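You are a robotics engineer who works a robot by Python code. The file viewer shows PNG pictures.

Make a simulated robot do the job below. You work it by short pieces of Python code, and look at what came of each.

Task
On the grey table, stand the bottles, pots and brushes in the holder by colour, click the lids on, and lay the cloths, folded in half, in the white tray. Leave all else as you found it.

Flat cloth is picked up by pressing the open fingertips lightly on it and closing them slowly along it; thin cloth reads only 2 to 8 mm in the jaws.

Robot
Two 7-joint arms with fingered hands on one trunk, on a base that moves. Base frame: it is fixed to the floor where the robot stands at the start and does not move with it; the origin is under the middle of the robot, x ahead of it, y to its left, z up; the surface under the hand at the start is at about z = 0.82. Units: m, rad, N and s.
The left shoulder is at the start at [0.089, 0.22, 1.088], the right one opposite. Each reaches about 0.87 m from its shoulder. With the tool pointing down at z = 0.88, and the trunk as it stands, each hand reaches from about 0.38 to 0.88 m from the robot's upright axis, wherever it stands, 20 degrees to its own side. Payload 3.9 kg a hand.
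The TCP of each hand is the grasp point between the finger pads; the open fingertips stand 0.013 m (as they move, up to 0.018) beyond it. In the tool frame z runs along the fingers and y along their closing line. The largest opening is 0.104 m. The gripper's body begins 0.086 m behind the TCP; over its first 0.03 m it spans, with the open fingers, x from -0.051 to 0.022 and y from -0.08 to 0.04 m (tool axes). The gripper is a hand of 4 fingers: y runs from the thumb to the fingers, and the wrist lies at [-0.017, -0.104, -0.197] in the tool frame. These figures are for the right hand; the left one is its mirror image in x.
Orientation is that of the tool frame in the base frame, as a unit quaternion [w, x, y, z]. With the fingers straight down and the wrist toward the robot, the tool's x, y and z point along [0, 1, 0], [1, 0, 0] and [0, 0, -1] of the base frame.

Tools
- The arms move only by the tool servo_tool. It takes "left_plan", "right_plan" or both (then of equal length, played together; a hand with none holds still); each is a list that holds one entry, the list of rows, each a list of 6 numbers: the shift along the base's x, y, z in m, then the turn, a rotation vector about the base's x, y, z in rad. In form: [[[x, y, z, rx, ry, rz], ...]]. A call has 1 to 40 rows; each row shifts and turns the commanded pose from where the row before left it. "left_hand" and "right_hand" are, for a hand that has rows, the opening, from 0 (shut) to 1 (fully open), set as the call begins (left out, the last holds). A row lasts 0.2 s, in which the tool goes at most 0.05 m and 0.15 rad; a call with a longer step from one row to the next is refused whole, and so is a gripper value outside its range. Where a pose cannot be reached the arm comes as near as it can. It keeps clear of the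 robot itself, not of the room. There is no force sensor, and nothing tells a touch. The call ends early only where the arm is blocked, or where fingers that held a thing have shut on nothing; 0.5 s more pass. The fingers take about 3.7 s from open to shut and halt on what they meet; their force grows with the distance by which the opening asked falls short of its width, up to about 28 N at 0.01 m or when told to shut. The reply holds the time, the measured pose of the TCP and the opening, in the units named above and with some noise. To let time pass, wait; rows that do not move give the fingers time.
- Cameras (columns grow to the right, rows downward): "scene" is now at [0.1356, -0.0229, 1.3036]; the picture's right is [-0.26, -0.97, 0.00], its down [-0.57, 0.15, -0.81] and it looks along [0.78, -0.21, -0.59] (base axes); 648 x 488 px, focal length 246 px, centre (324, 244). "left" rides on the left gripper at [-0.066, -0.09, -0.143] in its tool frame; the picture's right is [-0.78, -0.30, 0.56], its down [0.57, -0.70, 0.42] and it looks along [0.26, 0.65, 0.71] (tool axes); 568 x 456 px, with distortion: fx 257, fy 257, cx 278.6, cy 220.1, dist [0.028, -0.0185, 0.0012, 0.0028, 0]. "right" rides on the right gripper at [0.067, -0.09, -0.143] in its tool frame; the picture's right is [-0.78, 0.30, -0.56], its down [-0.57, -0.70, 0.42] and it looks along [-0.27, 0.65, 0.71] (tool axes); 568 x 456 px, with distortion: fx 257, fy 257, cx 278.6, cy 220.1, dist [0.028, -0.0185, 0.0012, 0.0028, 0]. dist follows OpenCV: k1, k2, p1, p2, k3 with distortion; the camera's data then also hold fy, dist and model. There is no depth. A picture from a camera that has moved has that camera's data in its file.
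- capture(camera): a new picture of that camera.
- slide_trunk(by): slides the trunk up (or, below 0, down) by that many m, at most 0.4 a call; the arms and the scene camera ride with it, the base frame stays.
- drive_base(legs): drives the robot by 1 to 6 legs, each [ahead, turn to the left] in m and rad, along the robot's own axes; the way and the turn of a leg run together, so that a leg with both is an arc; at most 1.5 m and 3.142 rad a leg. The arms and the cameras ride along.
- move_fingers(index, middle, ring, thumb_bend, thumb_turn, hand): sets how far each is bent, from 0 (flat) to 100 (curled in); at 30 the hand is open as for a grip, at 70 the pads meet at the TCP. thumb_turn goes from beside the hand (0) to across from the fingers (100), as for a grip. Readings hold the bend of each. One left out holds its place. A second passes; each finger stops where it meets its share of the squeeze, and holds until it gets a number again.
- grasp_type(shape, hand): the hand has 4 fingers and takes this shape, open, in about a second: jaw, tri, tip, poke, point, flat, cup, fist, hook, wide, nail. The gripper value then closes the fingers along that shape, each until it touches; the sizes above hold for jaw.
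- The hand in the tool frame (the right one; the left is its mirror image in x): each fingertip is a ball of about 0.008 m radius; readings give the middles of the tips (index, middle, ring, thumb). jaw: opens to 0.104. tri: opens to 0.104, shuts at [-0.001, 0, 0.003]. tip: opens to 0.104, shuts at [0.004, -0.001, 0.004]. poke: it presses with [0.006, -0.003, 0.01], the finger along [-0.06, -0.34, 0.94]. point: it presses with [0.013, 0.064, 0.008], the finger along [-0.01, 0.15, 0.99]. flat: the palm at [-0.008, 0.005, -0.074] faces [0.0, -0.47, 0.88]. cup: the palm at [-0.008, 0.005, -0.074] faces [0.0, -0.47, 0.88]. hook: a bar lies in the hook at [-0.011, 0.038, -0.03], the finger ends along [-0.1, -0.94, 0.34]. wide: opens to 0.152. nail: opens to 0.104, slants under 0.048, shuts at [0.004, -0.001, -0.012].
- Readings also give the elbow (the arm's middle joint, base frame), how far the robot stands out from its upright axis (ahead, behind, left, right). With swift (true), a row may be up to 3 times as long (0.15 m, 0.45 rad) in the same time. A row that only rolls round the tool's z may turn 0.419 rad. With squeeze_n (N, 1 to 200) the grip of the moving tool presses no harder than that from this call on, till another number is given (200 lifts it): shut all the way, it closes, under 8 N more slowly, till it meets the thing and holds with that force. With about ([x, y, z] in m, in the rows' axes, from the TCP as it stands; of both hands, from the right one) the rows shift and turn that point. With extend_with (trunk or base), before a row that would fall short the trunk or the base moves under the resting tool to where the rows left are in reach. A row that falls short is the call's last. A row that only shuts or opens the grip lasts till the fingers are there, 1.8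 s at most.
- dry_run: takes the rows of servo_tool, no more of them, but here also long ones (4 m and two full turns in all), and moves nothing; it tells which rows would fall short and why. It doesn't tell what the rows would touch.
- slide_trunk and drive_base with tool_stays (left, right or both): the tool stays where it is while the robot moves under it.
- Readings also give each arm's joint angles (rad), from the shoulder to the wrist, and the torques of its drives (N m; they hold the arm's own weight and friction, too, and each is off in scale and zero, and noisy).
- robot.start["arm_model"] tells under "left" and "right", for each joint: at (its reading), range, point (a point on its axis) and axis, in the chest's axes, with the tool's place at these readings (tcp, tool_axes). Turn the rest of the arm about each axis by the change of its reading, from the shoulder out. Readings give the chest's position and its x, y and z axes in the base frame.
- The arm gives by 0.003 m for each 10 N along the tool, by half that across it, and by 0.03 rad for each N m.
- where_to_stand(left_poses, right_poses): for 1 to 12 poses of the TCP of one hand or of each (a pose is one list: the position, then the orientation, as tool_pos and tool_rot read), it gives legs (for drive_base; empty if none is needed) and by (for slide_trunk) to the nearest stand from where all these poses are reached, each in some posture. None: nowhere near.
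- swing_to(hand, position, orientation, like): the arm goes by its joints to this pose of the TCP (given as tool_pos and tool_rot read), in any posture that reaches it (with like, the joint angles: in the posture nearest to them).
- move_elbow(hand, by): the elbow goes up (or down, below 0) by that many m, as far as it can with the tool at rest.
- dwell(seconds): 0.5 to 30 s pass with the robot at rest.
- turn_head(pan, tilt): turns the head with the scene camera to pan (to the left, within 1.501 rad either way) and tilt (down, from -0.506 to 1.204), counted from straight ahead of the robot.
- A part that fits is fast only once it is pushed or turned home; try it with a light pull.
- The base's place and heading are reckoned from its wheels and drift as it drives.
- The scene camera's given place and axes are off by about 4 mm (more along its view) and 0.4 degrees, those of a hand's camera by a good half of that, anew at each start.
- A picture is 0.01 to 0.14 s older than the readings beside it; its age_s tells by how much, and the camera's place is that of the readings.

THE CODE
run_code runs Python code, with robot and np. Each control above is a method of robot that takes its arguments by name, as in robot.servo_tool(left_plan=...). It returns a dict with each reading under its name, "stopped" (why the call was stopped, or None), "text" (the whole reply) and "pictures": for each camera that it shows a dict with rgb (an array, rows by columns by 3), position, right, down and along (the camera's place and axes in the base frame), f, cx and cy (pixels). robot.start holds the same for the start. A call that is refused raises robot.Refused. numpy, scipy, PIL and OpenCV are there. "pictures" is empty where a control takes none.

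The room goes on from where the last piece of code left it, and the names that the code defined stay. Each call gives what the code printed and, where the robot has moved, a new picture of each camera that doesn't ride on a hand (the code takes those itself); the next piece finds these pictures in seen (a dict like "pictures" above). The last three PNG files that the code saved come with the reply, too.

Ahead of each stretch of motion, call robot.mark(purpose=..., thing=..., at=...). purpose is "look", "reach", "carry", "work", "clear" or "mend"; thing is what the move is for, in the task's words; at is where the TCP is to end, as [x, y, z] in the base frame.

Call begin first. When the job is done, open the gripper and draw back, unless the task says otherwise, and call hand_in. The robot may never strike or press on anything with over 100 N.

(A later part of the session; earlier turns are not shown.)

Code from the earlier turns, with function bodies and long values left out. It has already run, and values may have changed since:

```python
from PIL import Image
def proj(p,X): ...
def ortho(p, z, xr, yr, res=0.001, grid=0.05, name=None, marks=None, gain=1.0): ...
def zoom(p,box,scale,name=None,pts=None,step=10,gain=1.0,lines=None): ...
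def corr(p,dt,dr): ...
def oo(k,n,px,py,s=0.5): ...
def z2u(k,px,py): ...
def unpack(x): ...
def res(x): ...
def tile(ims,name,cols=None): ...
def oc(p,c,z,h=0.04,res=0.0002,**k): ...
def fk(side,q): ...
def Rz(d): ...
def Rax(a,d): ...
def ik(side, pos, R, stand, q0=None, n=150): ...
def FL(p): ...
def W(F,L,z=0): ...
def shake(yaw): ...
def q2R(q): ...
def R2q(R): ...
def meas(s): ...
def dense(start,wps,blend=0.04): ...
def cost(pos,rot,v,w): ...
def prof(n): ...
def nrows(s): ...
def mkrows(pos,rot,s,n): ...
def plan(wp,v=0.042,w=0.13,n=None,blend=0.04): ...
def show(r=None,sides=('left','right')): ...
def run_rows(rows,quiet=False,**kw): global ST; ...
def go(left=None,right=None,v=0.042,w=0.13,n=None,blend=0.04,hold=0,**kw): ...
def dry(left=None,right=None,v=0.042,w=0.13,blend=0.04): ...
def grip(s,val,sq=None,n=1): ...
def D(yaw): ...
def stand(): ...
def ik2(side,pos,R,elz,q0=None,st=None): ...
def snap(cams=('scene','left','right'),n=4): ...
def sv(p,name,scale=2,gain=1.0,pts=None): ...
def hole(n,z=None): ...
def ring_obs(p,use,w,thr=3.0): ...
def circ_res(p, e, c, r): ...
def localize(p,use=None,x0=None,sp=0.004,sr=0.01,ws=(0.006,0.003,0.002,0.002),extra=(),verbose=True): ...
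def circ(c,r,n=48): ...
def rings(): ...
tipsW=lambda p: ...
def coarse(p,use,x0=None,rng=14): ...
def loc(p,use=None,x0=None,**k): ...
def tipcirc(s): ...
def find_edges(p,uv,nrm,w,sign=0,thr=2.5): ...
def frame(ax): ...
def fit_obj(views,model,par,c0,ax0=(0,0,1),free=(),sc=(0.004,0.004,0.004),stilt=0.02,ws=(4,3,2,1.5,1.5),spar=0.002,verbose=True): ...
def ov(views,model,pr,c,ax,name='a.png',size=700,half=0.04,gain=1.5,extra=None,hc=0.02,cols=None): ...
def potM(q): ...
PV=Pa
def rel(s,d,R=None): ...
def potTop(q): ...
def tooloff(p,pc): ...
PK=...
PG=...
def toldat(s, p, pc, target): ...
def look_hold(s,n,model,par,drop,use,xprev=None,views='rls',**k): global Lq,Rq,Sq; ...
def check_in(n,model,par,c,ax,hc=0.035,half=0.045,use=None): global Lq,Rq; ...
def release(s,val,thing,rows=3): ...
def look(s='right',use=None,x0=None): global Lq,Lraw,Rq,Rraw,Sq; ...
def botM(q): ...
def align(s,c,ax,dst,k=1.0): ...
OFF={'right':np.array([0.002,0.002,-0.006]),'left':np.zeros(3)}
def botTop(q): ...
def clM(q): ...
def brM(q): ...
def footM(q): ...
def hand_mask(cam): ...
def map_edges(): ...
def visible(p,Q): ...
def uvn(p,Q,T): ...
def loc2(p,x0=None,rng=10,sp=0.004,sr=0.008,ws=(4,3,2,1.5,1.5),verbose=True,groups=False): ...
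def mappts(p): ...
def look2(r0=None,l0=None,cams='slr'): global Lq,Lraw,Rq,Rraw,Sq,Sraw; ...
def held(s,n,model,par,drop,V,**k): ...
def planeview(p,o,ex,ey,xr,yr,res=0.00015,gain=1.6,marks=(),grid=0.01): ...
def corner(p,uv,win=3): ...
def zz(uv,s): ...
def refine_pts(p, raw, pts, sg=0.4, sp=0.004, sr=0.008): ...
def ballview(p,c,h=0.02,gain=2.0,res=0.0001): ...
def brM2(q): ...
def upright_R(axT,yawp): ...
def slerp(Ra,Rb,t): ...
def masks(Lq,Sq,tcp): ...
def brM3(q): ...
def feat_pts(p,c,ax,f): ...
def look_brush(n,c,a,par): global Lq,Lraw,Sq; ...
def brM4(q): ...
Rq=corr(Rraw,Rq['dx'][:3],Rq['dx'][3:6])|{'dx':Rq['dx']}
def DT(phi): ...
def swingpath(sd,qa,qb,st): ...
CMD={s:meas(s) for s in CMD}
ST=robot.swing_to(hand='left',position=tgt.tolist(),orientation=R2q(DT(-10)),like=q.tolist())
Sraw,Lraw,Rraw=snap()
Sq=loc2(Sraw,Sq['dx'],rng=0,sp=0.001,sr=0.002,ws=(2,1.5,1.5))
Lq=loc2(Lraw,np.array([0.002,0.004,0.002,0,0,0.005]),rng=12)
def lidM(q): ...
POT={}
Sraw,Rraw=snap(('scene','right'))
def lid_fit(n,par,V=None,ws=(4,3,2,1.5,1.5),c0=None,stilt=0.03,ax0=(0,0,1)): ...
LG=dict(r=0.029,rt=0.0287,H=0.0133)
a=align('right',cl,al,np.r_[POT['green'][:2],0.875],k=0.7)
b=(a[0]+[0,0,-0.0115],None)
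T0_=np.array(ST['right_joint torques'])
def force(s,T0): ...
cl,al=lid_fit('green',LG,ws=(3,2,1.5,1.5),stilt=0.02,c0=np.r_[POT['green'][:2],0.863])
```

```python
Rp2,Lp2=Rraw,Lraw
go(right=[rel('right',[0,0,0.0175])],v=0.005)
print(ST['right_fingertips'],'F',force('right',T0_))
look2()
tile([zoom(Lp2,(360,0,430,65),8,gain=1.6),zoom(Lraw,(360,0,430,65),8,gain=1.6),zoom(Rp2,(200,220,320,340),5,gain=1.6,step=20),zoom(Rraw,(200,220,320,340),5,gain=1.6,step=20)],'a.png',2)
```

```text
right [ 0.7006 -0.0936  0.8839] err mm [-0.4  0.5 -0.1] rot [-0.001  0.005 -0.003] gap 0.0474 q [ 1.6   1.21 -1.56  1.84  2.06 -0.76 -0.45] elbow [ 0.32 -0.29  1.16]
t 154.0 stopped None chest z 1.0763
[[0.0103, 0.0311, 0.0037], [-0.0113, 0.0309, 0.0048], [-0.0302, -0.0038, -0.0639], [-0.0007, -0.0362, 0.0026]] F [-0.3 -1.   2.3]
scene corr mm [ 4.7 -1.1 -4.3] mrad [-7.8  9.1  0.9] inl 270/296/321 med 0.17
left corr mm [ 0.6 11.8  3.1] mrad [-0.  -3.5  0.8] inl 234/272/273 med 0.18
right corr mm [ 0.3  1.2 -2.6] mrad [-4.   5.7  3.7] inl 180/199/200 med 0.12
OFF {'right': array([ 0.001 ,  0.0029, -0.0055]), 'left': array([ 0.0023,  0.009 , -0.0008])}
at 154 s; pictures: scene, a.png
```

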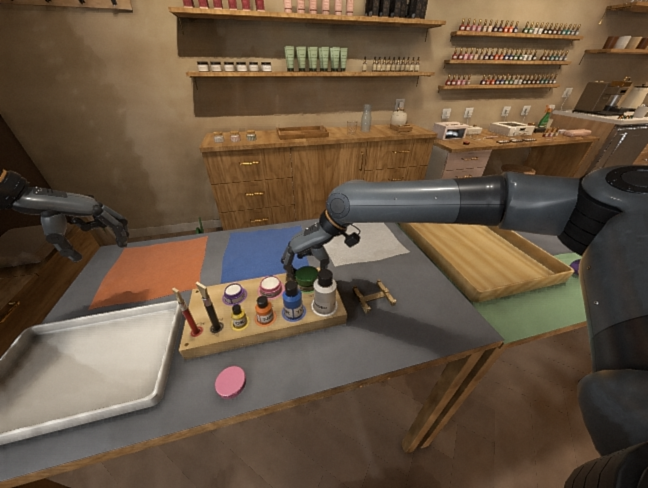

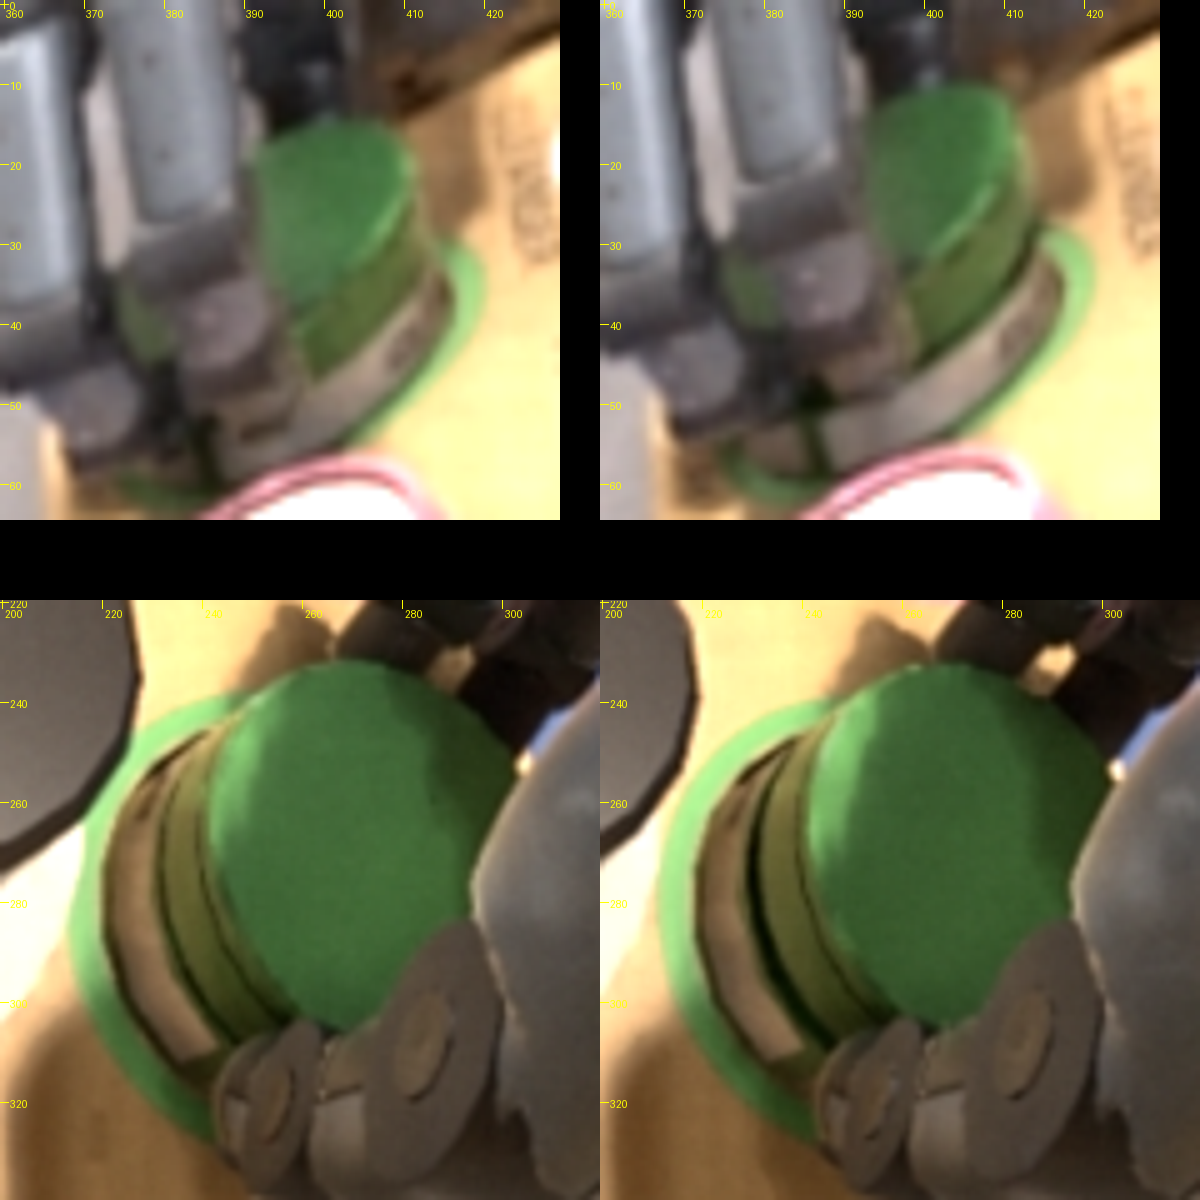

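```python
robot.mark(purpose='work',thing='green lid',at=(CMD['right'][0]+[0,0,-0.005]).tolist())
go(right=[rel('right',[0,0,0.009])],v=0.006,right_hand=0.0,squeeze_n=200)
print(ST['right_fingertips'])
look2()
cl,al=lid_fit('green',LG,ws=(3,2,1.5,1.5),stilt=0.02,c0=np.r_[POT['green'][:2],0.876])
```

```text
right [ 0.7008 -0.0935  0.8932] err mm [-0.2  0.6  0.2] rot [-0.001  0.005 -0.003] gap 0.0445 q [ 1.61  1.21 -1.55  1.84  2.07 -0.78 -0.44] elbow [ 0.32 -0.29  1.17]
t 155.0 stopped None chest z 1.0764
[[0.0103, 0.0311, 0.0037], [-0.0113, 0.0309, 0.0048], [-0.0302, -0.0038, -0.0639], [-0.0012, -0.0352, 0.0029]]
scene corr mm [ 4.8 -1.1 -4.3] mrad [-7.7  9.1  0.9] inl 265/295/321 med 0.18
left corr mm [ 0.7 11.6  3.3] mrad [ 0.3 -3.1  0.6] inl 237/272/273 med 0.16
right corr mm [ 0.2  1.  -2.6] mrad [-3.8  5.4  3.1] inl 192/205/205 med 0.14
OFF {'right': array([ 0.0009,  0.0027, -0.0055]), 'left': array([ 0.0023,  0.0089, -0.0007])}
guess [ 0.702  -0.0909  0.876 ]
c [ 0.7026 -0.0917  0.8763] ax [0.019 0.016 1.   ] sd mm [0.18 0.18 0.19] {} inl [('r', 45), ('l', 35), ('s', 50)]
pot minus lid mm [-0.58  0.77] lid bottom z 0.8763 TCP true [ 0.7017 -0.0908  0.8877]
at 155 s; pictures: scene, a.png
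```

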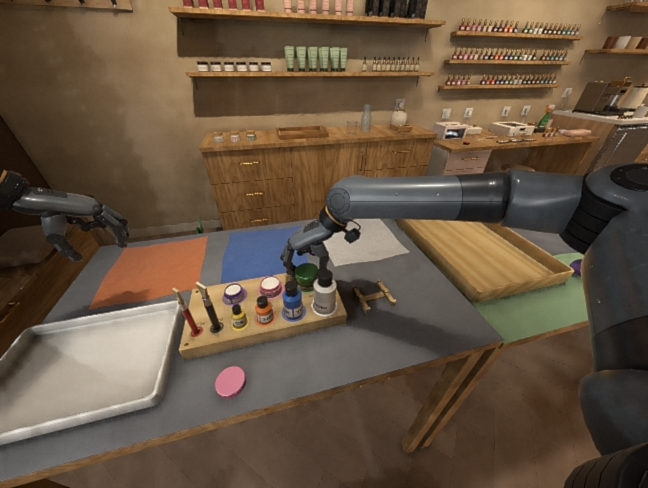

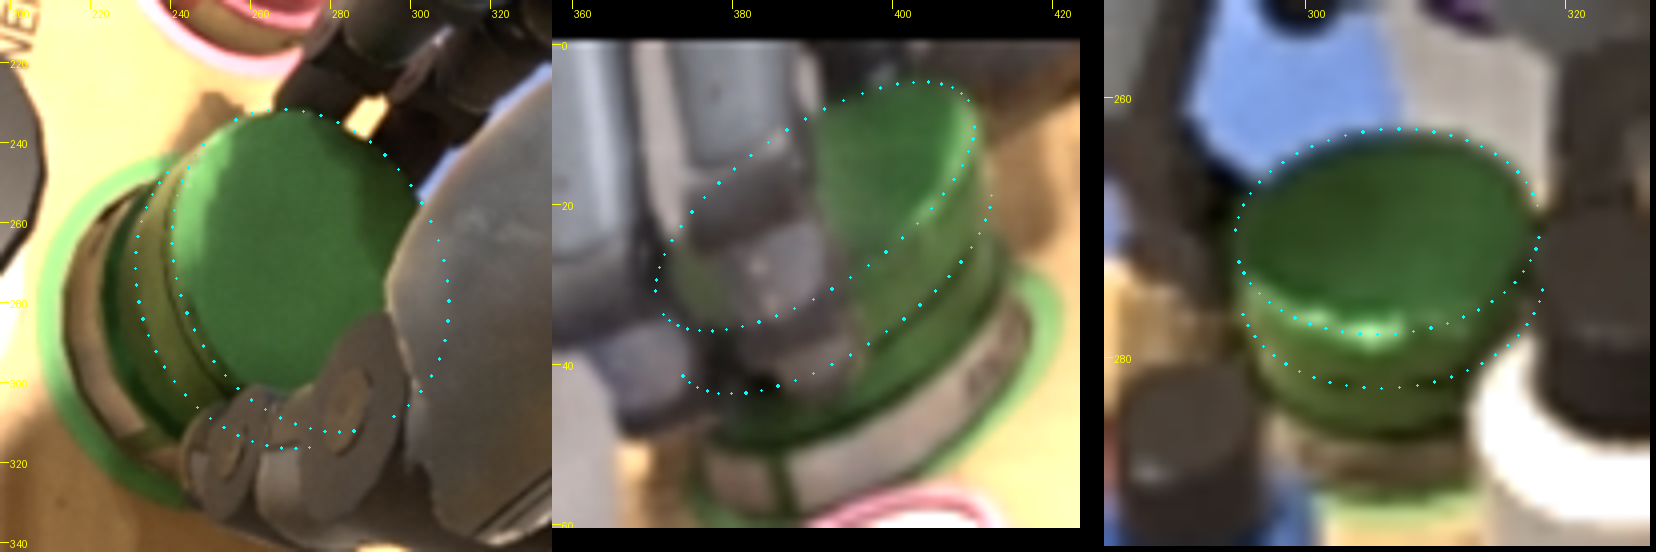

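```python
T1_=np.array(ST['right_joint torques'])
go(right=[rel('right',[-0.0004,0.0005,-0.004])+(0.001,),rel('right',[-0.0004,0.0003,-0.0345])],v=0.0045,hold=1)
print(ST['right_fingertips'],'F',force('right',T1_),force('right',T0_))
look2()
cl,al=lid_fit('green',LG,ws=(3,2,1.5,1.5),stilt=0.02,c0=np.r_[POT['green'][:2],0.863])
tile([zoom(Lp2,(360,0,430,65),8,gain=1.6),zoom(Lraw,(360,0,430,65),8,gain=1.6),zoom(Rp2,(200,220,320,340),5,gain=1.6,step=20),zoom(Rraw,(200,220,320,340),5,gain=1.6,step=20)],'a.png',2)
```

```text
right [ 0.701  -0.0925  0.8751] err mm [ 0.4  1.3 16.6] rot [-0.001 -0.017 -0.003] gap 0.0448 q [ 1.58  1.2  -1.57  1.84  2.05 -0.72 -0.46] elbow [ 0.33 -0.29  1.16]
t 157.3 stopped None chest z 1.0766
[[0.0104, 0.0311, 0.0048], [-0.011, 0.0306, 0.0033], [-0.0302, -0.0038, -0.0639], [-0.0022, -0.0362, 0.0032]] F [  2.6   1.6 -25.7] [  3.6   1.5 -24.9]
scene corr mm [ 4.8 -1.2 -4.2] mrad [-7.7  9.1  1. ] inl 260/290/321 med 0.17
left corr mm [ 0.4 11.9  3.6] mrad [ 0.6 -4.1  0.9] inl 229/271/274 med 0.20
right corr mm [ 0.4  1.2 -2.5] mrad [-3.8  6.2  3.2] inl 164/182/183 med 0.14
OFF {'right': array([ 0.0011,  0.0028, -0.0055]), 'left': array([ 0.0022,  0.0092, -0.0003])}
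guess [ 0.702  -0.0909  0.863 ]
c [ 0.7012 -0.0907  0.8629] ax [-0.024  0.008  1.   ] sd mm [0.21 0.18 0.21] {} inl [('r', 40), ('l', 36), ('s', 58)]
pot minus lid mm [ 0.75 -0.26] lid bottom z 0.8629 TCP true [ 0.7021 -0.0897  0.8696]
at 157 s; pictures: scene, a.png
```

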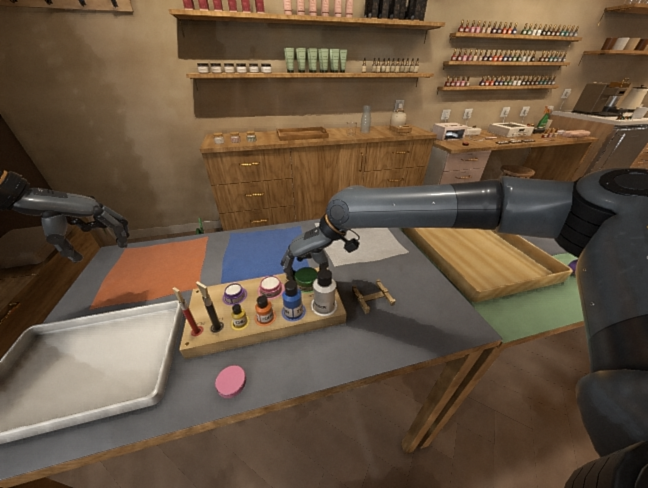

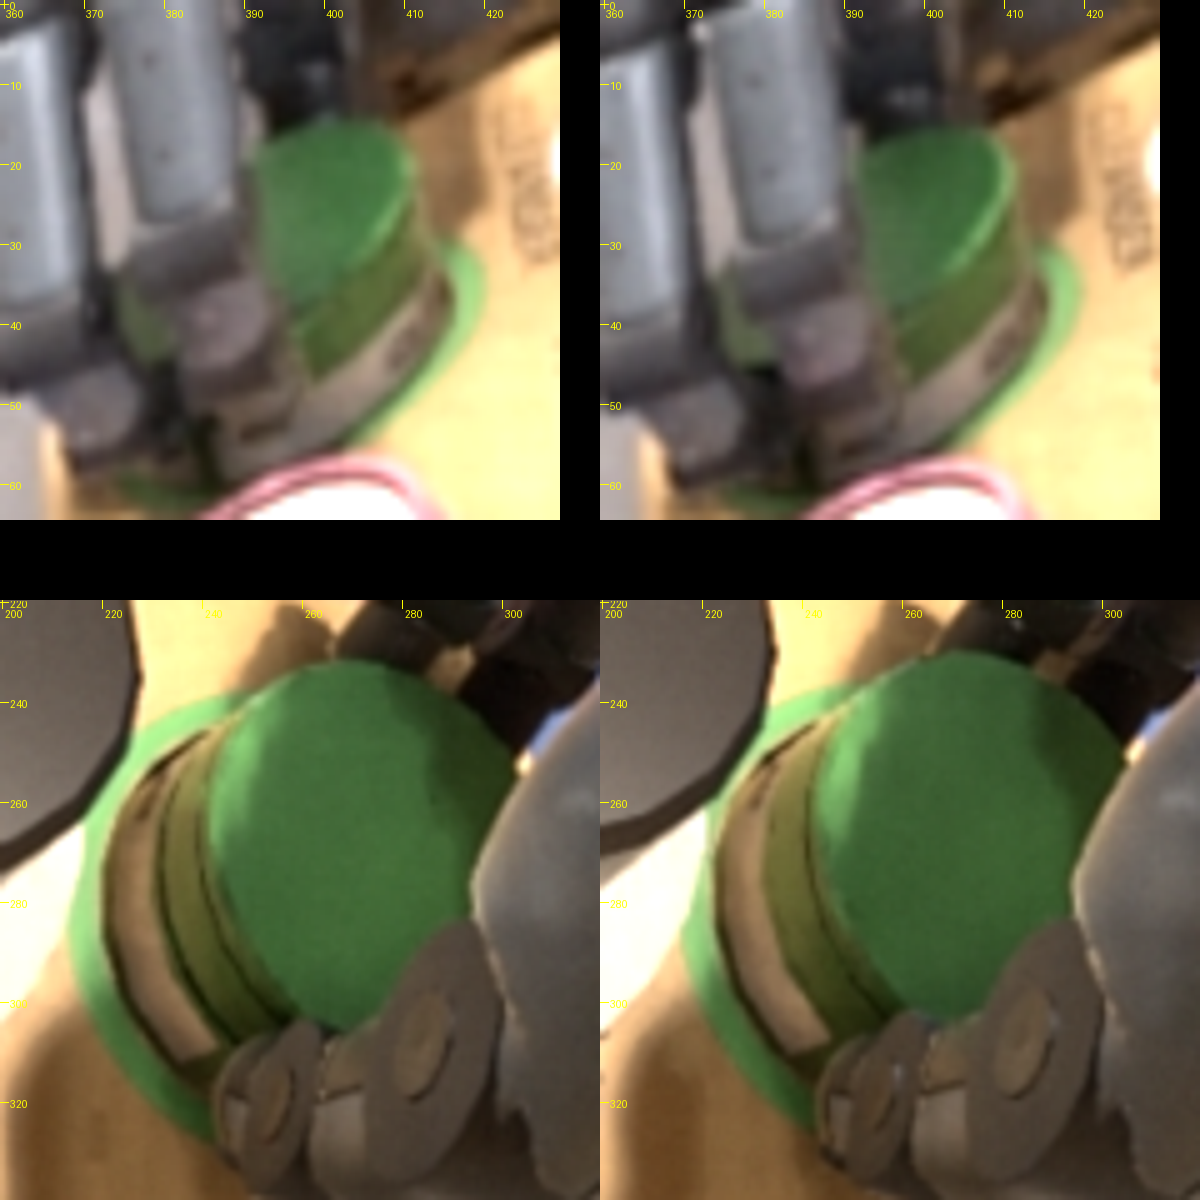

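```python
Rp3,Lp3=Rraw,Lraw
go(right=[rel('right',[0,0,0.0175])],v=0.007)
zt_=0.8625+0.0138-OFF['right'][2]
run_rows({'right':np.array([[0]*6,[0]*6,[0]*6,[0,0,(zt_-CMD['right'][0][2])/2,0,0,0],[0,0,(zt_-CMD['right'][0][2])/2,0,0,0]])},right_hand=0.62)
La,Ra=snap(('left','right'))
grip('right',0.0,sq=9)
print(ST['right_fingertips'])
go(right=[rel('right',[0,0,0.005])],v=0.003)
look2()
tile([zoom(La,(360,0,430,65),8,gain=1.6),zoom(Lraw,(360,0,430,65),8,gain=1.6),zoom(Ra,(200,220,320,340),5,gain=1.6,step=20),zoom(Rraw,(200,220,320,340),5,gain=1.6,step=20)],'a.png',2)
```

```text
right [ 0.7004 -0.0928  0.8774] err mm [-0.2  1.   1.4] rot [ 0.001 -0.    -0.001] gap 0.0442 q [ 1.58  1.2  -1.56  1.84  2.05 -0.74 -0.46] elbow [ 0.33 -0.29  1.16]
t 158.6 stopped None chest z 1.0763
right [ 0.6999 -0.0928  0.8826] err mm [-0.7  1.   0.8] rot [-0.001  0.005 -0.003] gap 0.064 q [ 1.59  1.21 -1.56  1.84  2.05 -0.76 -0.44] elbow [ 0.32 -0.29  1.16]
t 160.9 stopped None chest z 1.0764
right [ 0.7001 -0.0928  0.8824] err mm [-0.5  1.   0.6] rot [-0.001  0.005 -0.003] gap 0.0502 q [ 1.59  1.21 -1.56  1.84  2.06 -0.76 -0.45] elbow [ 0.32 -0.29  1.16]
t 162.6 stopped None chest z 1.0764
[[0.01, 0.0322, 0.0042], [-0.011, 0.0327, 0.0038], [-0.0303, -0.0073, -0.0608], [0.0006, -0.0349, 0.0032]]
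right [ 0.7008 -0.0931  0.8864] err mm [ 0.2  0.7 -0.4] rot [-0.001  0.005 -0.003] gap 0.0502 q [ 1.6   1.21 -1.55  1.84  2.06 -0.77 -0.44] elbow [ 0.32 -0.29  1.16]
t 163.6 stopped None chest z 1.0764
scene corr mm [ 4.8 -1.2 -4.2] mrad [-7.7  9.1  1.1] inl 264/296/321 med 0.17
left corr mm [ 0.4 11.8  3.1] mrad [-0.3 -3.4  1.2] inl 231/272/272 med 0.17
right corr mm [ 0.1  1.1 -2.8] mrad [-3.7  4.7  3.4] inl 185/200/202 med 0.15
OFF {'right': array([ 0.0009,  0.0028, -0.0056]), 'left': array([ 0.0021,  0.009 , -0.0007])}
at 164 s; pictures: scene, a.png
```

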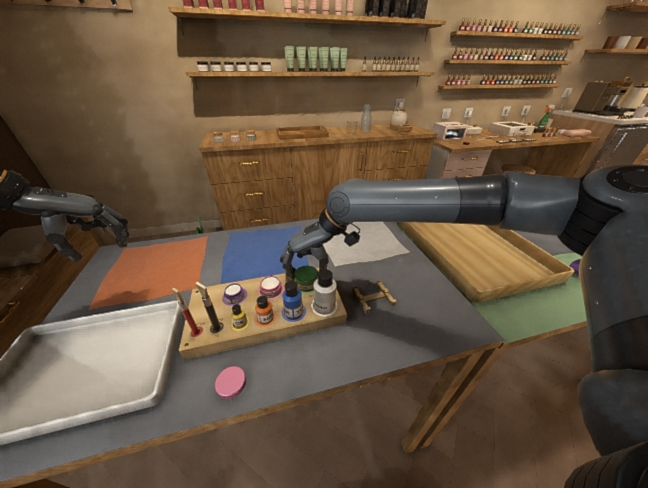

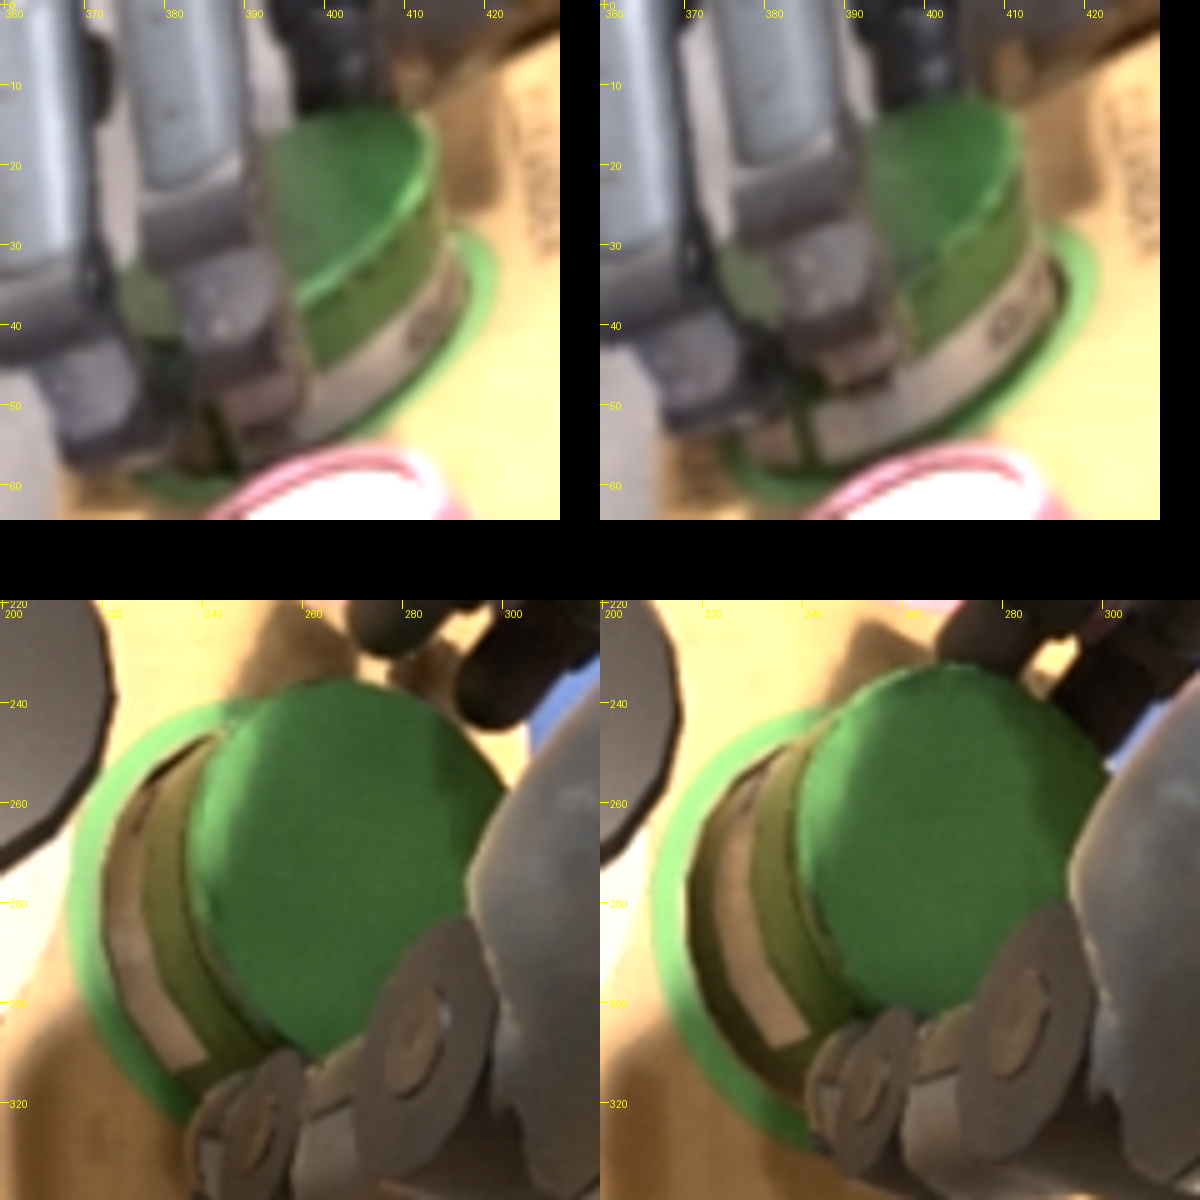

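```python
robot.mark(purpose='carry',thing='green pot',at=(CMD['right'][0]+[0,0,-0.005]).tolist())
go(right=[rel('right',[0,0,-0.005])],v=0.01)
release('right',0.64,'green lid')
print(FL(np.array([0.833,-0.2005,0.814])))
for ph in (0,20,40):
    dry(right=[rel('right',[0,0,0.04]),(np.array([0.833,-0.2005,0.92]),DT(ph)),(np.array([0.833,-0.2005,0.83]),DT(ph))])
look2()
print(LG)
ortho(Sraw,0.815,(0.7,1.0),(-0.35,-0.05),0.0005,0.05,'o.png')
```

```text
right [ 0.7003 -0.0933  0.8825] err mm [-0.3  0.5  0.7] rot [-0.001  0.005 -0.003] gap 0.0502 q [ 1.59  1.21 -1.55  1.84  2.05 -0.76 -0.44] elbow [ 0.32 -0.29  1.16]
t 164.2 stopped None chest z 1.0764
[0.85236367 0.08697945]
14 rows: every row is in reach
right fingertips at the last pose, as now bent (base frame): [[0.873, -0.204, 0.826], [0.867, -0.224, 0.826], [0.815, -0.226, 0.886], [0.792, -0.186, 0.827]]
11 rows: every row is in reach
right fingertips at the last pose, as now bent (base frame): [[0.872, -0.189, 0.826], [0.873, -0.21, 0.826], [0.826, -0.23, 0.886], [0.79, -0.2, 0.827]]
9 rows: every row is in reach
right fingertips at the last pose, as now bent (base frame): [[0.866, -0.176, 0.826], [0.874, -0.196, 0.826], [0.836, -0.231, 0.886], [0.793, -0.215, 0.827]]
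scene corr mm [ 4.8 -1.2 -4.2] mrad [-7.7  9.1  1.1] inl 271/296/321 med 0.17
left corr mm [ 0.6 11.6  3.4] mrad [ 0.6 -2.9  0.8] inl 231/272/272 med 0.19
right corr mm [ 0.1  1.1 -2.6] mrad [-3.6  5.2  3.1] inl 181/198/198 med 0.16
OFF {'right': array([ 0.0009,  0.0027, -0.0054]), 'left': array([ 0.0022,  0.0089, -0.0006])}
{'r': 0.029, 'rt': 0.0287, 'H': 0.0133}
at 166 s; pictures: scene, o.png
```

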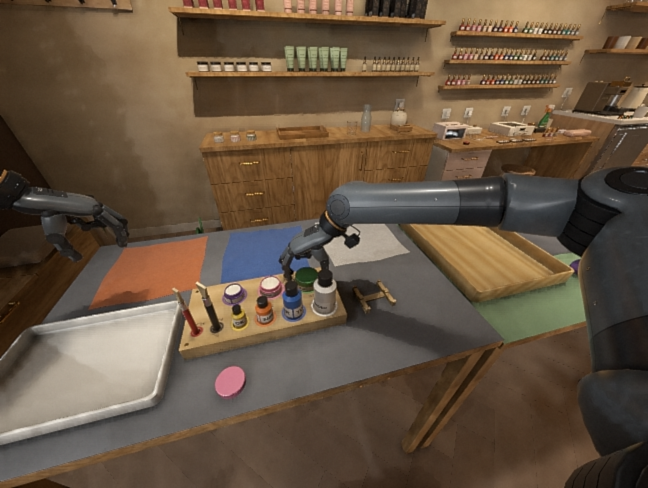

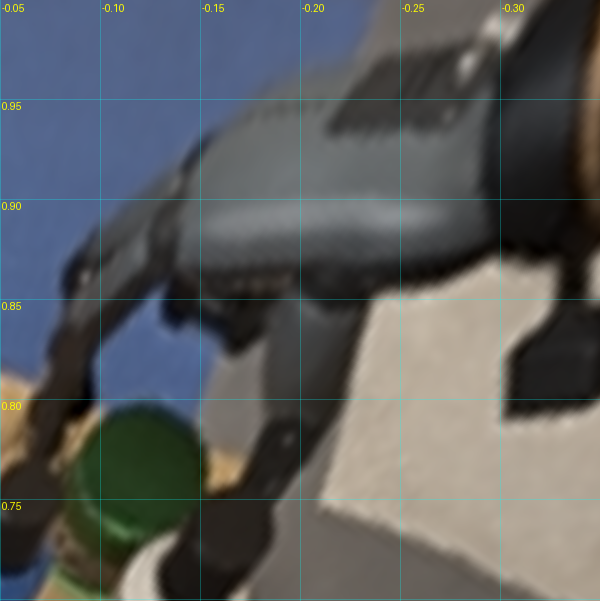

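```python
tp=np.array([0.833,-0.2005,0.867])
robot.mark(purpose='reach',thing='purple lid',at=[0.833,-0.2005,0.832])
go(right=[rel('right',[0,0,0.035]),(np.array([0.80,-0.175,0.915]),DT(15)),(tp,DT(0))],blend=0.03)
look2()
sv(Rraw['rgb'],'r.png') if False else Image.fromarray(np.asarray(Rraw['rgb'])).save('r.png')
Image.fromarray(np.asarray(Lraw['rgb'])).save('l.png')
```

```text
right [ 0.832  -0.1995  0.8675] err mm [-1.   1.   0.5] rot [ 0.005 -0.004  0.002] gap 0.0666 q [ 1.74  0.9  -1.94  1.47  1.31 -0.7   1.16] elbow [ 0.4  -0.24  1.17]
t 168.4 stopped None chest z 1.076
scene corr mm [ 4.9 -1.3 -4.3] mrad [-7.6  9.2  1.1] inl 267/297/321 med 0.19
left corr mm [ 0.8 11.5  3.3] mrad [ 0.6 -2.9  0.7] inl 249/273/273 med 0.17
right corr mm [ 0.4  1.  -2.6] mrad [-3.9  5.   1.9] inl 7/8/8 med 0.08
OFF {'right': array([ 0.0022, -0.0004, -0.0048]), 'left': array([ 0.0023,  0.0087, -0.0007])}
Traceback (most recent call last):
  File "code83", line 5, in <module>
    sv(Rraw['rgb'],'r.png') if False else Image.fromarray(np.asarray(Rraw['rgb'])).save('r.png')
                                          ~~~~~~~~~~~~~~~^^^^^^^^^^^^^^^^^^^^^^^^^
TypeError: Cannot handle this data type: (1, 1, 3), <f4
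at 168 s; pictures: scene
```

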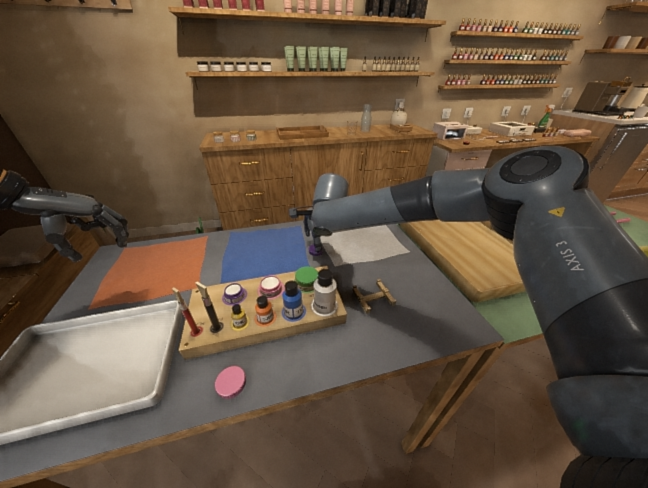

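```python
def png(p,n,g=1.0): Image.fromarray(np.clip(np.asarray(p['rgb'])*g,0,255).astype(np.uint8)).save(n)
png(Rraw,'r.png'); png(Lraw,'l.png')
print(PV,PK,PG)
```

```text
{'r': np.float64(0.0222274846844321), 'rb': np.float64(0.021057719033565275), 'h1': np.float64(0.02596889227244713), 'h2': np.float64(0.039357908414219385), 'rc': np.float64(0.015945114119751254), 'hc': np.float64(0.04809078110972973)} {'r': np.float64(0.0264115987511223), 'rb': np.float64(0.02547393337213994), 'h1': np.float64(0.026095655321330395), 'h2': np.float64(0.03949646044404057), 'rc': np.float64(0.020012517505231742), 'hc': np.float64(0.04733728598428423)} {'r': np.float64(0.028866352362822634), 'rb': np.float64(0.028014463824813523), 'h1': np.float64(0.025859258795337212), 'h2': np.float64(0.038520443321469075), 'rc': np.float64(0.023180353130593905), 'hc': np.float64(0.047951083899521046)}
at 168 s; pictures: r.png, l.png
```

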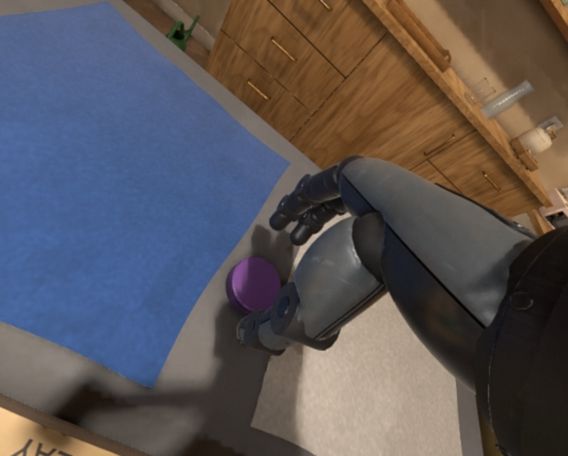

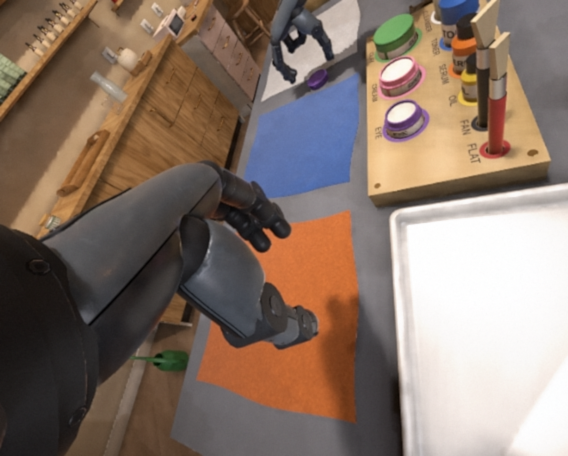

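```python
LV={'r':0.0224,'rt':0.0221,'H':0.0133}
c,ax,pr=fit_obj([Rq],lidM,LV,[0.833,-0.2005,0.8136],sc=(0.006,0.006,0.0002),stilt=0.002,ws=(6,4,3,2,1.5))
c2,ax2,pr2=fit_obj([Lq,Sq],lidM,LV,c,sc=(0.006,0.006,0.0002),stilt=0.002)
c3,ax3,pr3=fit_obj([Rq,Lq,Sq],lidM,LV,c,free=('r','rt','H'),sc=(0.006,0.006,0.002),stilt=0.002)
ov([Rq,Lq,Sq],lidM,LV,c,ax,hc=0,half=0.045,size=500)
print(tipcirc('right'), np.array(ST['right_fingertips']).round(4))
```

```text
c [ 0.836  -0.2054  0.8136] ax [-0.  0.  1.] sd mm [0.19 0.18 0.2 ] {} inl [('r', 40)]
c [ 0.8356 -0.2003  0.8135] ax [-0.  0.  1.] sd mm [0.44 0.54 0.19] {} inl [('l', 54), ('s', 49)]
c [ 0.8372 -0.2074  0.8102] ax [-0.  0.  1.] sd mm [0.2  0.33 0.54] {'r': np.float64(22.89), 'rt': np.float64(22.92), 'H': np.float64(12.49)} inl [('r', 53), ('l', 56), ('s', 43)]
[0.00035    0.00036933 0.04237007] [[ 0.0113  0.0413  0.004 ]
 [-0.0106  0.0413  0.0035]
 [-0.0299 -0.0071 -0.0538]
 [ 0.0001 -0.042   0.0025]]
at 168 s; pictures: a.png
```

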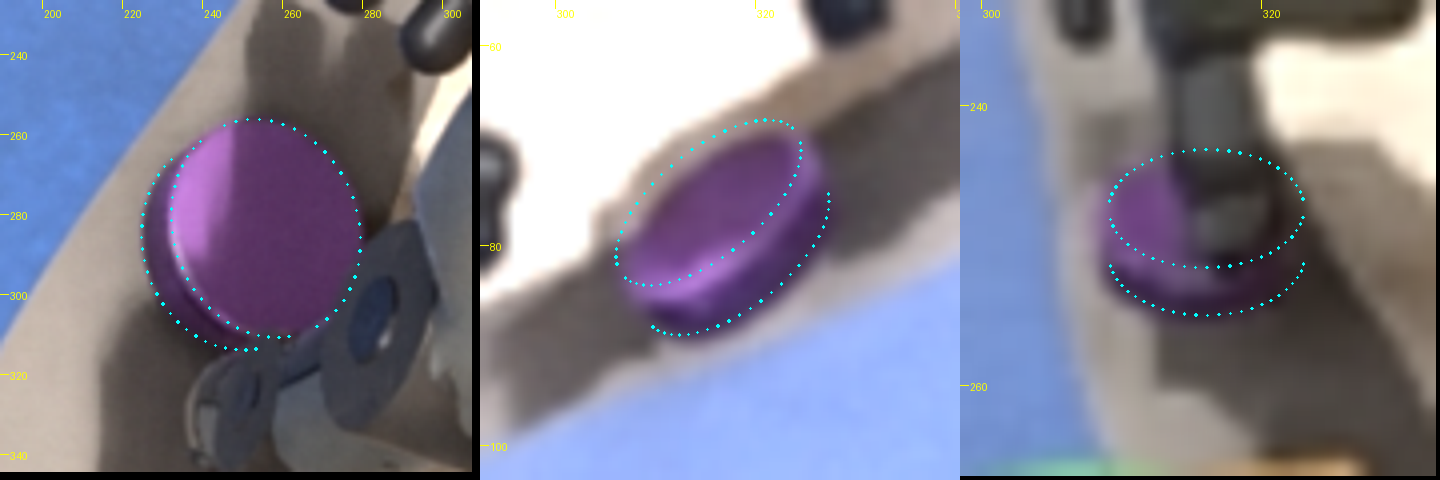

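```python
c4,ax4,_=fit_obj([Rq],lidM,LV,c,sc=(0.006,0.006,0.006),stilt=0.002)
c5,ax5,pr5=fit_obj([Rq],lidM,LV,c,free=('rt','H'),sc=(0.006,0.006,0.006),stilt=0.002)
p,R=meas('right'); tips=np.array(ST['right_fingertips'])[[0,1,3]]@R.T+p
def balls(P,r=0.008,view=None):
    out=[]
    for t in P:
        a=t-view['position']; a/=np.linalg.norm(a); e1,e2,_=frame(a)
        out+=[t+r*(np.cos(u)*e1+np.sin(u)*e2) for u in np.linspace(0,6.28,16)]
    return np.array(out)
ims=[]
for v,k,sc_ in ((Lq,35,9),(Sq,25,12),(Rq,90,4)):
    u=proj(v,p+[0,0,-0.015])[0]
    ims.append(zoom(v,(int(u[0])-k,int(u[1])-k,int(u[0])+k,int(u[1])+k),sc_,pts=balls(tips+OFF['right'],view=v),gain=1.6,step=20))
tile(ims,'a.png',None)
```

```text
c [ 0.8357 -0.2051  0.8144] ax [-0.  0.  1.] sd mm [0.4  0.47 1.06] {} inl [('r', 42)]
c [ 0.8359 -0.2056  0.8135] ax [-0.  0.  1.] sd mm [0.89 1.27 3.24] {'rt': np.float64(22.67), 'H': np.float64(13.0)} inl [('r', 61)]
at 168 s; pictures: none, as the robot has not moved
```

View /tmp/a.png

```text
The path /tmp/a.png does not exist. Please provide a valid path.
```

```python
import os; print(os.getcwd())
tile(ims,'b.png',None)
```

```text
/workdir/runs/start0
at 168 s; pictures: none, as the robot has not moved
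```

View /workdir/runs/start0/b.png

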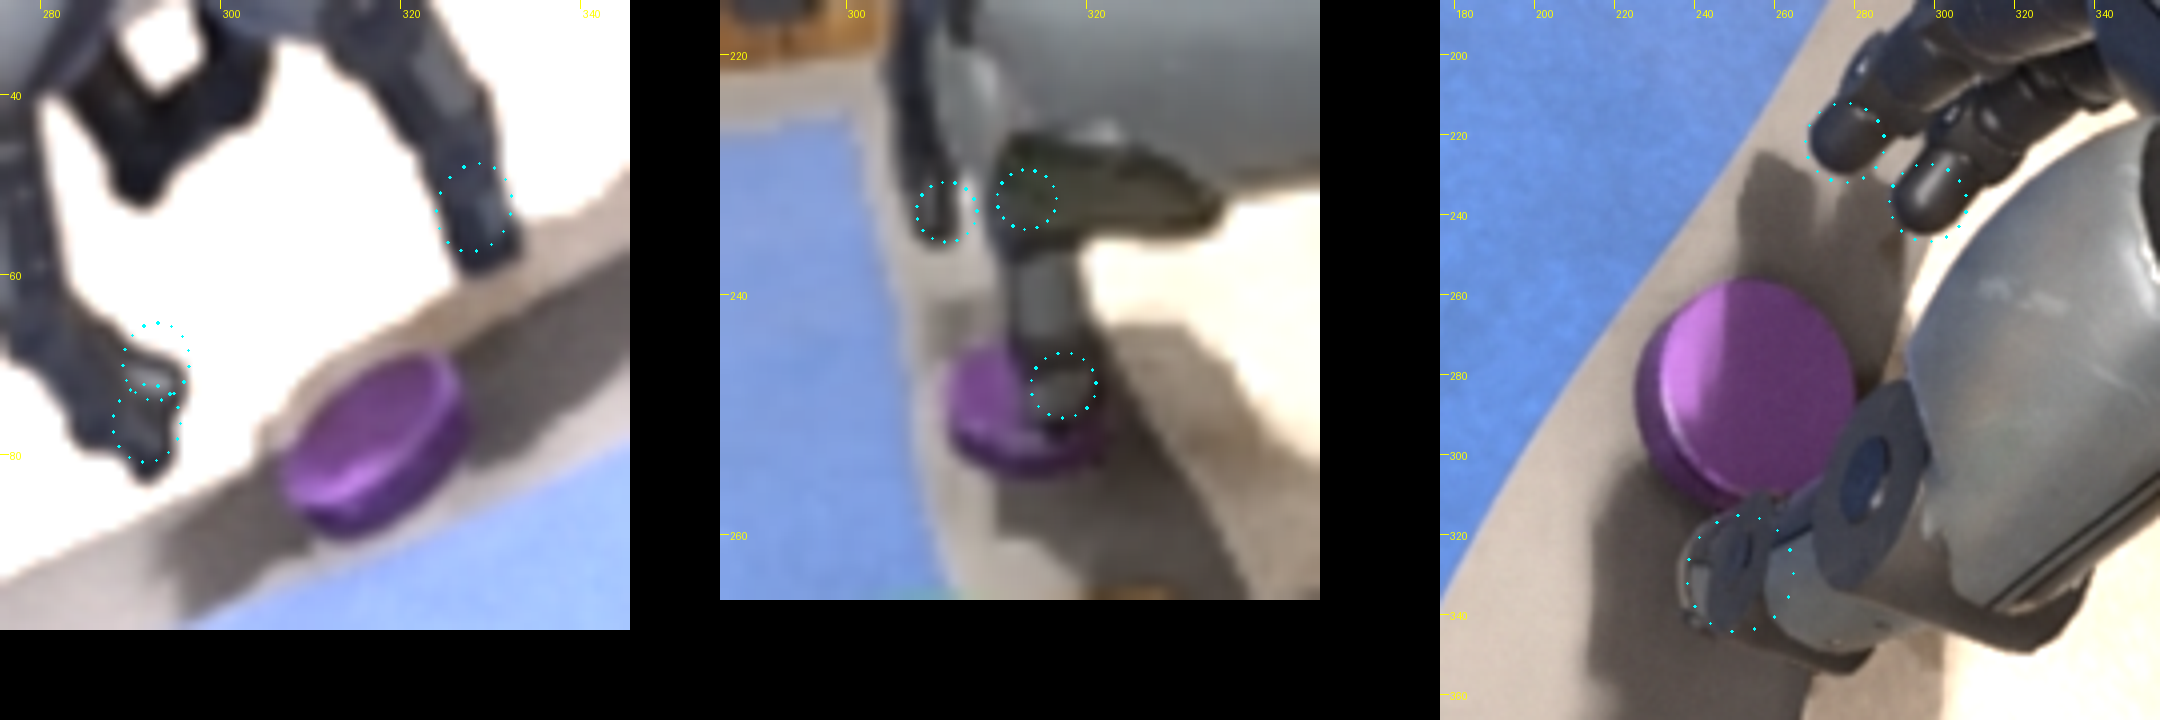

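```python
tg=toldat('right',Rraw,Rq,[0.8358,-0.2053,0.8275]); print(tg)
robot.mark(purpose='reach',thing='purple lid',at=tg.tolist())
go(right=[(tg+[0,0,0.012],None),(tg,None)],v=0.02,right_hand=0.56)
grip('right',0.0,12)
print(np.array(ST['right_fingertips']).round(4),tipcirc('right'))
robot.mark(purpose='carry',thing='purple lid',at=[POT['purple'][0],POT['purple'][1],0.9])
hv=np.array([POT['purple'][0],POT['purple'][1],0.895])-[0.001,0.003,-0.0055]
print(hv)
for ph in (70,50,35):
    dry(right=[rel('right',[0,0,0.05]),(W(0.78,0.2,0.925),DT(ph*0.6)),(hv+[0,0,0.02],DT(ph)),(hv,DT(ph))])
```

```text
[ 0.83412183 -0.20539418  0.83202533]
right [ 0.834  -0.2047  0.8343] err mm [-0.1  0.7  2.3] rot [ 0.002 -0.003 -0.005] gap 0.0582 q [ 1.68  0.87 -1.95  1.43  1.24 -0.67  1.2 ] elbow [ 0.4  -0.24  1.15]
t 169.6 stopped None chest z 1.0761
right [ 0.8341 -0.2046  0.8341] err mm [-0.   0.8  2.1] rot [ 0.003 -0.005 -0.005] gap 0.0352 q [ 1.68  0.87 -1.95  1.43  1.24 -0.66  1.2 ] elbow [ 0.4  -0.24  1.15]
t 171.7 stopped None chest z 1.0761
[[ 0.0089  0.0228  0.0043]
 [-0.0101  0.023   0.0042]
 [-0.03   -0.0069 -0.0593]
 [-0.0007 -0.0302  0.0022]] [-0.00087052 -0.00279968  0.02740085]
[0.75953202 0.07252606 0.9005    ]
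13 rows: every row is in reach
right fingertips at the last pose, as now bent (base frame): [[0.766, 0.097, 0.897], [0.782, 0.084, 0.897], [0.777, 0.049, 0.96], [0.74, 0.049, 0.898]]
11 rows: every row is in reach
right fingertips at the last pose, as now bent (base frame): [[0.774, 0.093, 0.897], [0.784, 0.075, 0.897], [0.768, 0.044, 0.96], [0.733, 0.057, 0.898]]
10 rows: every row is in reach
right fingertips at the last pose, as now bent (base frame): [[0.778, 0.088, 0.897], [0.784, 0.069, 0.897], [0.76, 0.042, 0.96], [0.73, 0.064, 0.898]]
at 172 s; pictures: scene
```

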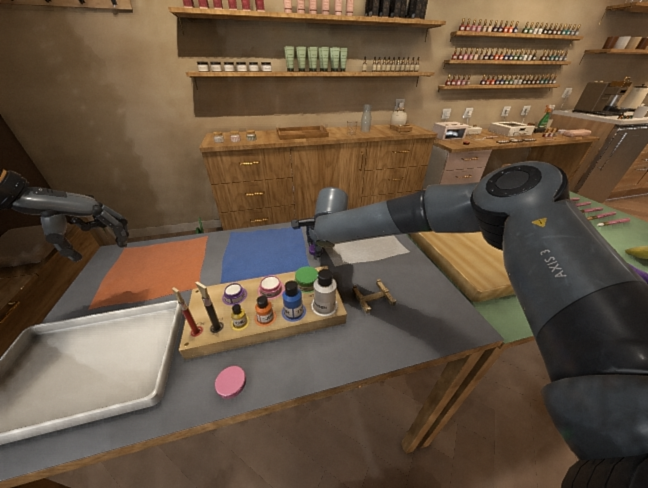

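```python
Sraw,Lraw,Rraw=snap()
p,R=meas('right')
ims=[]
for v,k,sc_ in ((corr(Lraw,Lq['dx']),35,8),(corr(Rraw,Rq['dx']),90,4)):
    u=proj(v,p+[0,0,-0.015])[0]
    ims.append(zoom(v,(int(u[0])-k,int(u[1])-k,int(u[0])+k,int(u[1])+k),sc_,gain=1.6,step=20))
tile(ims,'a.png',None)
```

```text
Traceback (most recent call last):
  File "code89", line 4, in <module>
    for v,k,sc_ in ((corr(Lraw,Lq['dx']),35,8),(corr(Rraw,Rq['dx']),90,4)):
                     ~~~~^^^^^^^^^^^^^^^
TypeError: corr() missing 1 required positional argument: 'dr'
at 172 s; pictures: none, as the robot has not moved
```

```python
def cz(p,dx): return corr(p,dx[:3],dx[3:])
ims=[]
for v,k,sc_ in ((cz(Lraw,Lq['dx']),35,8),(cz(Rraw,Rq['dx']),90,4)):
    u=proj(v,p+[0,0,-0.015])[0]
    ims.append(zoom(v,(int(u[0])-k,int(u[1])-k,int(u[0])+k,int(u[1])+k),sc_,gain=1.6,step=20))
tile(ims,'a.png',None)
```

```text
at 172 s; pictures: a.png
```

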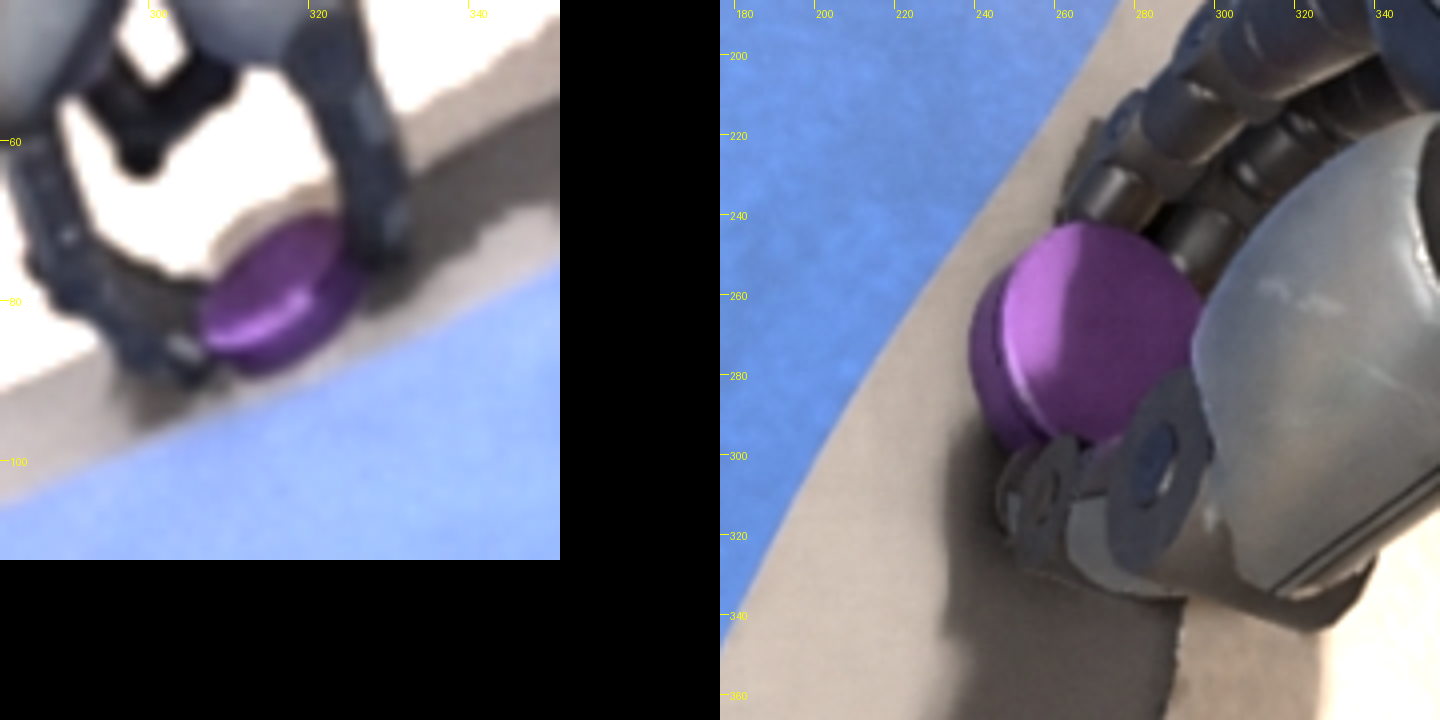

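```python
robot.mark(purpose='carry',thing='purple lid',at=hv.tolist())
go(right=[rel('right',[0,0,0.05]),(W(0.79,0.19,0.93),DT(38)),(hv+[0,0,0.02],DT(70)),(hv,DT(70))],blend=0.03,v=0.035)
look2(r0=np.array([0.3,1,-2.6,-4,5.5,3.4])*1e-3)
LV={'r':0.0226,'rt':0.0225,'H':0.013}
c,ax=lid_fit('purple',LV)
```

```text
right [0.7591 0.0738 0.901 ] err mm [-0.4  1.3  0.5] rot [-0.001  0.003  0.002] gap 0.0352 q [ 1.73  0.78 -1.58  1.69  1.85 -0.69 -0.04] elbow [ 0.42 -0.21  1.17]
t 174.7 stopped None chest z 1.0761
scene corr mm [ 4.8 -1.3 -4.3] mrad [-7.6  9.3  1.1] inl 239/290/321 med 0.21
left corr mm [-0.5 12.3  3.1] mrad [-1.7 -6.1  1.6] inl 197/263/272 med 0.24
right corr mm [ 0.1  4.4 -2.8] mrad [-7.6  6.6  2.3] inl 119/154/155 med 0.21
OFF {'right': array([ 0.0008,  0.0054, -0.0059]), 'left': array([ 0.0016,  0.0093, -0.0004])}
guess [0.7587 0.0775 0.8814]
c [0.7598 0.0772 0.8816] ax [ 0.021 -0.044  0.999] sd mm [0.2  0.19 0.21] {} inl [('r', 42), ('l', 40), ('s', 50)]
pot minus lid mm [ 0.73 -1.72] lid bottom z 0.8816 TCP true [0.7599 0.0792 0.8951]
at 175 s; pictures: scene, a.png
```

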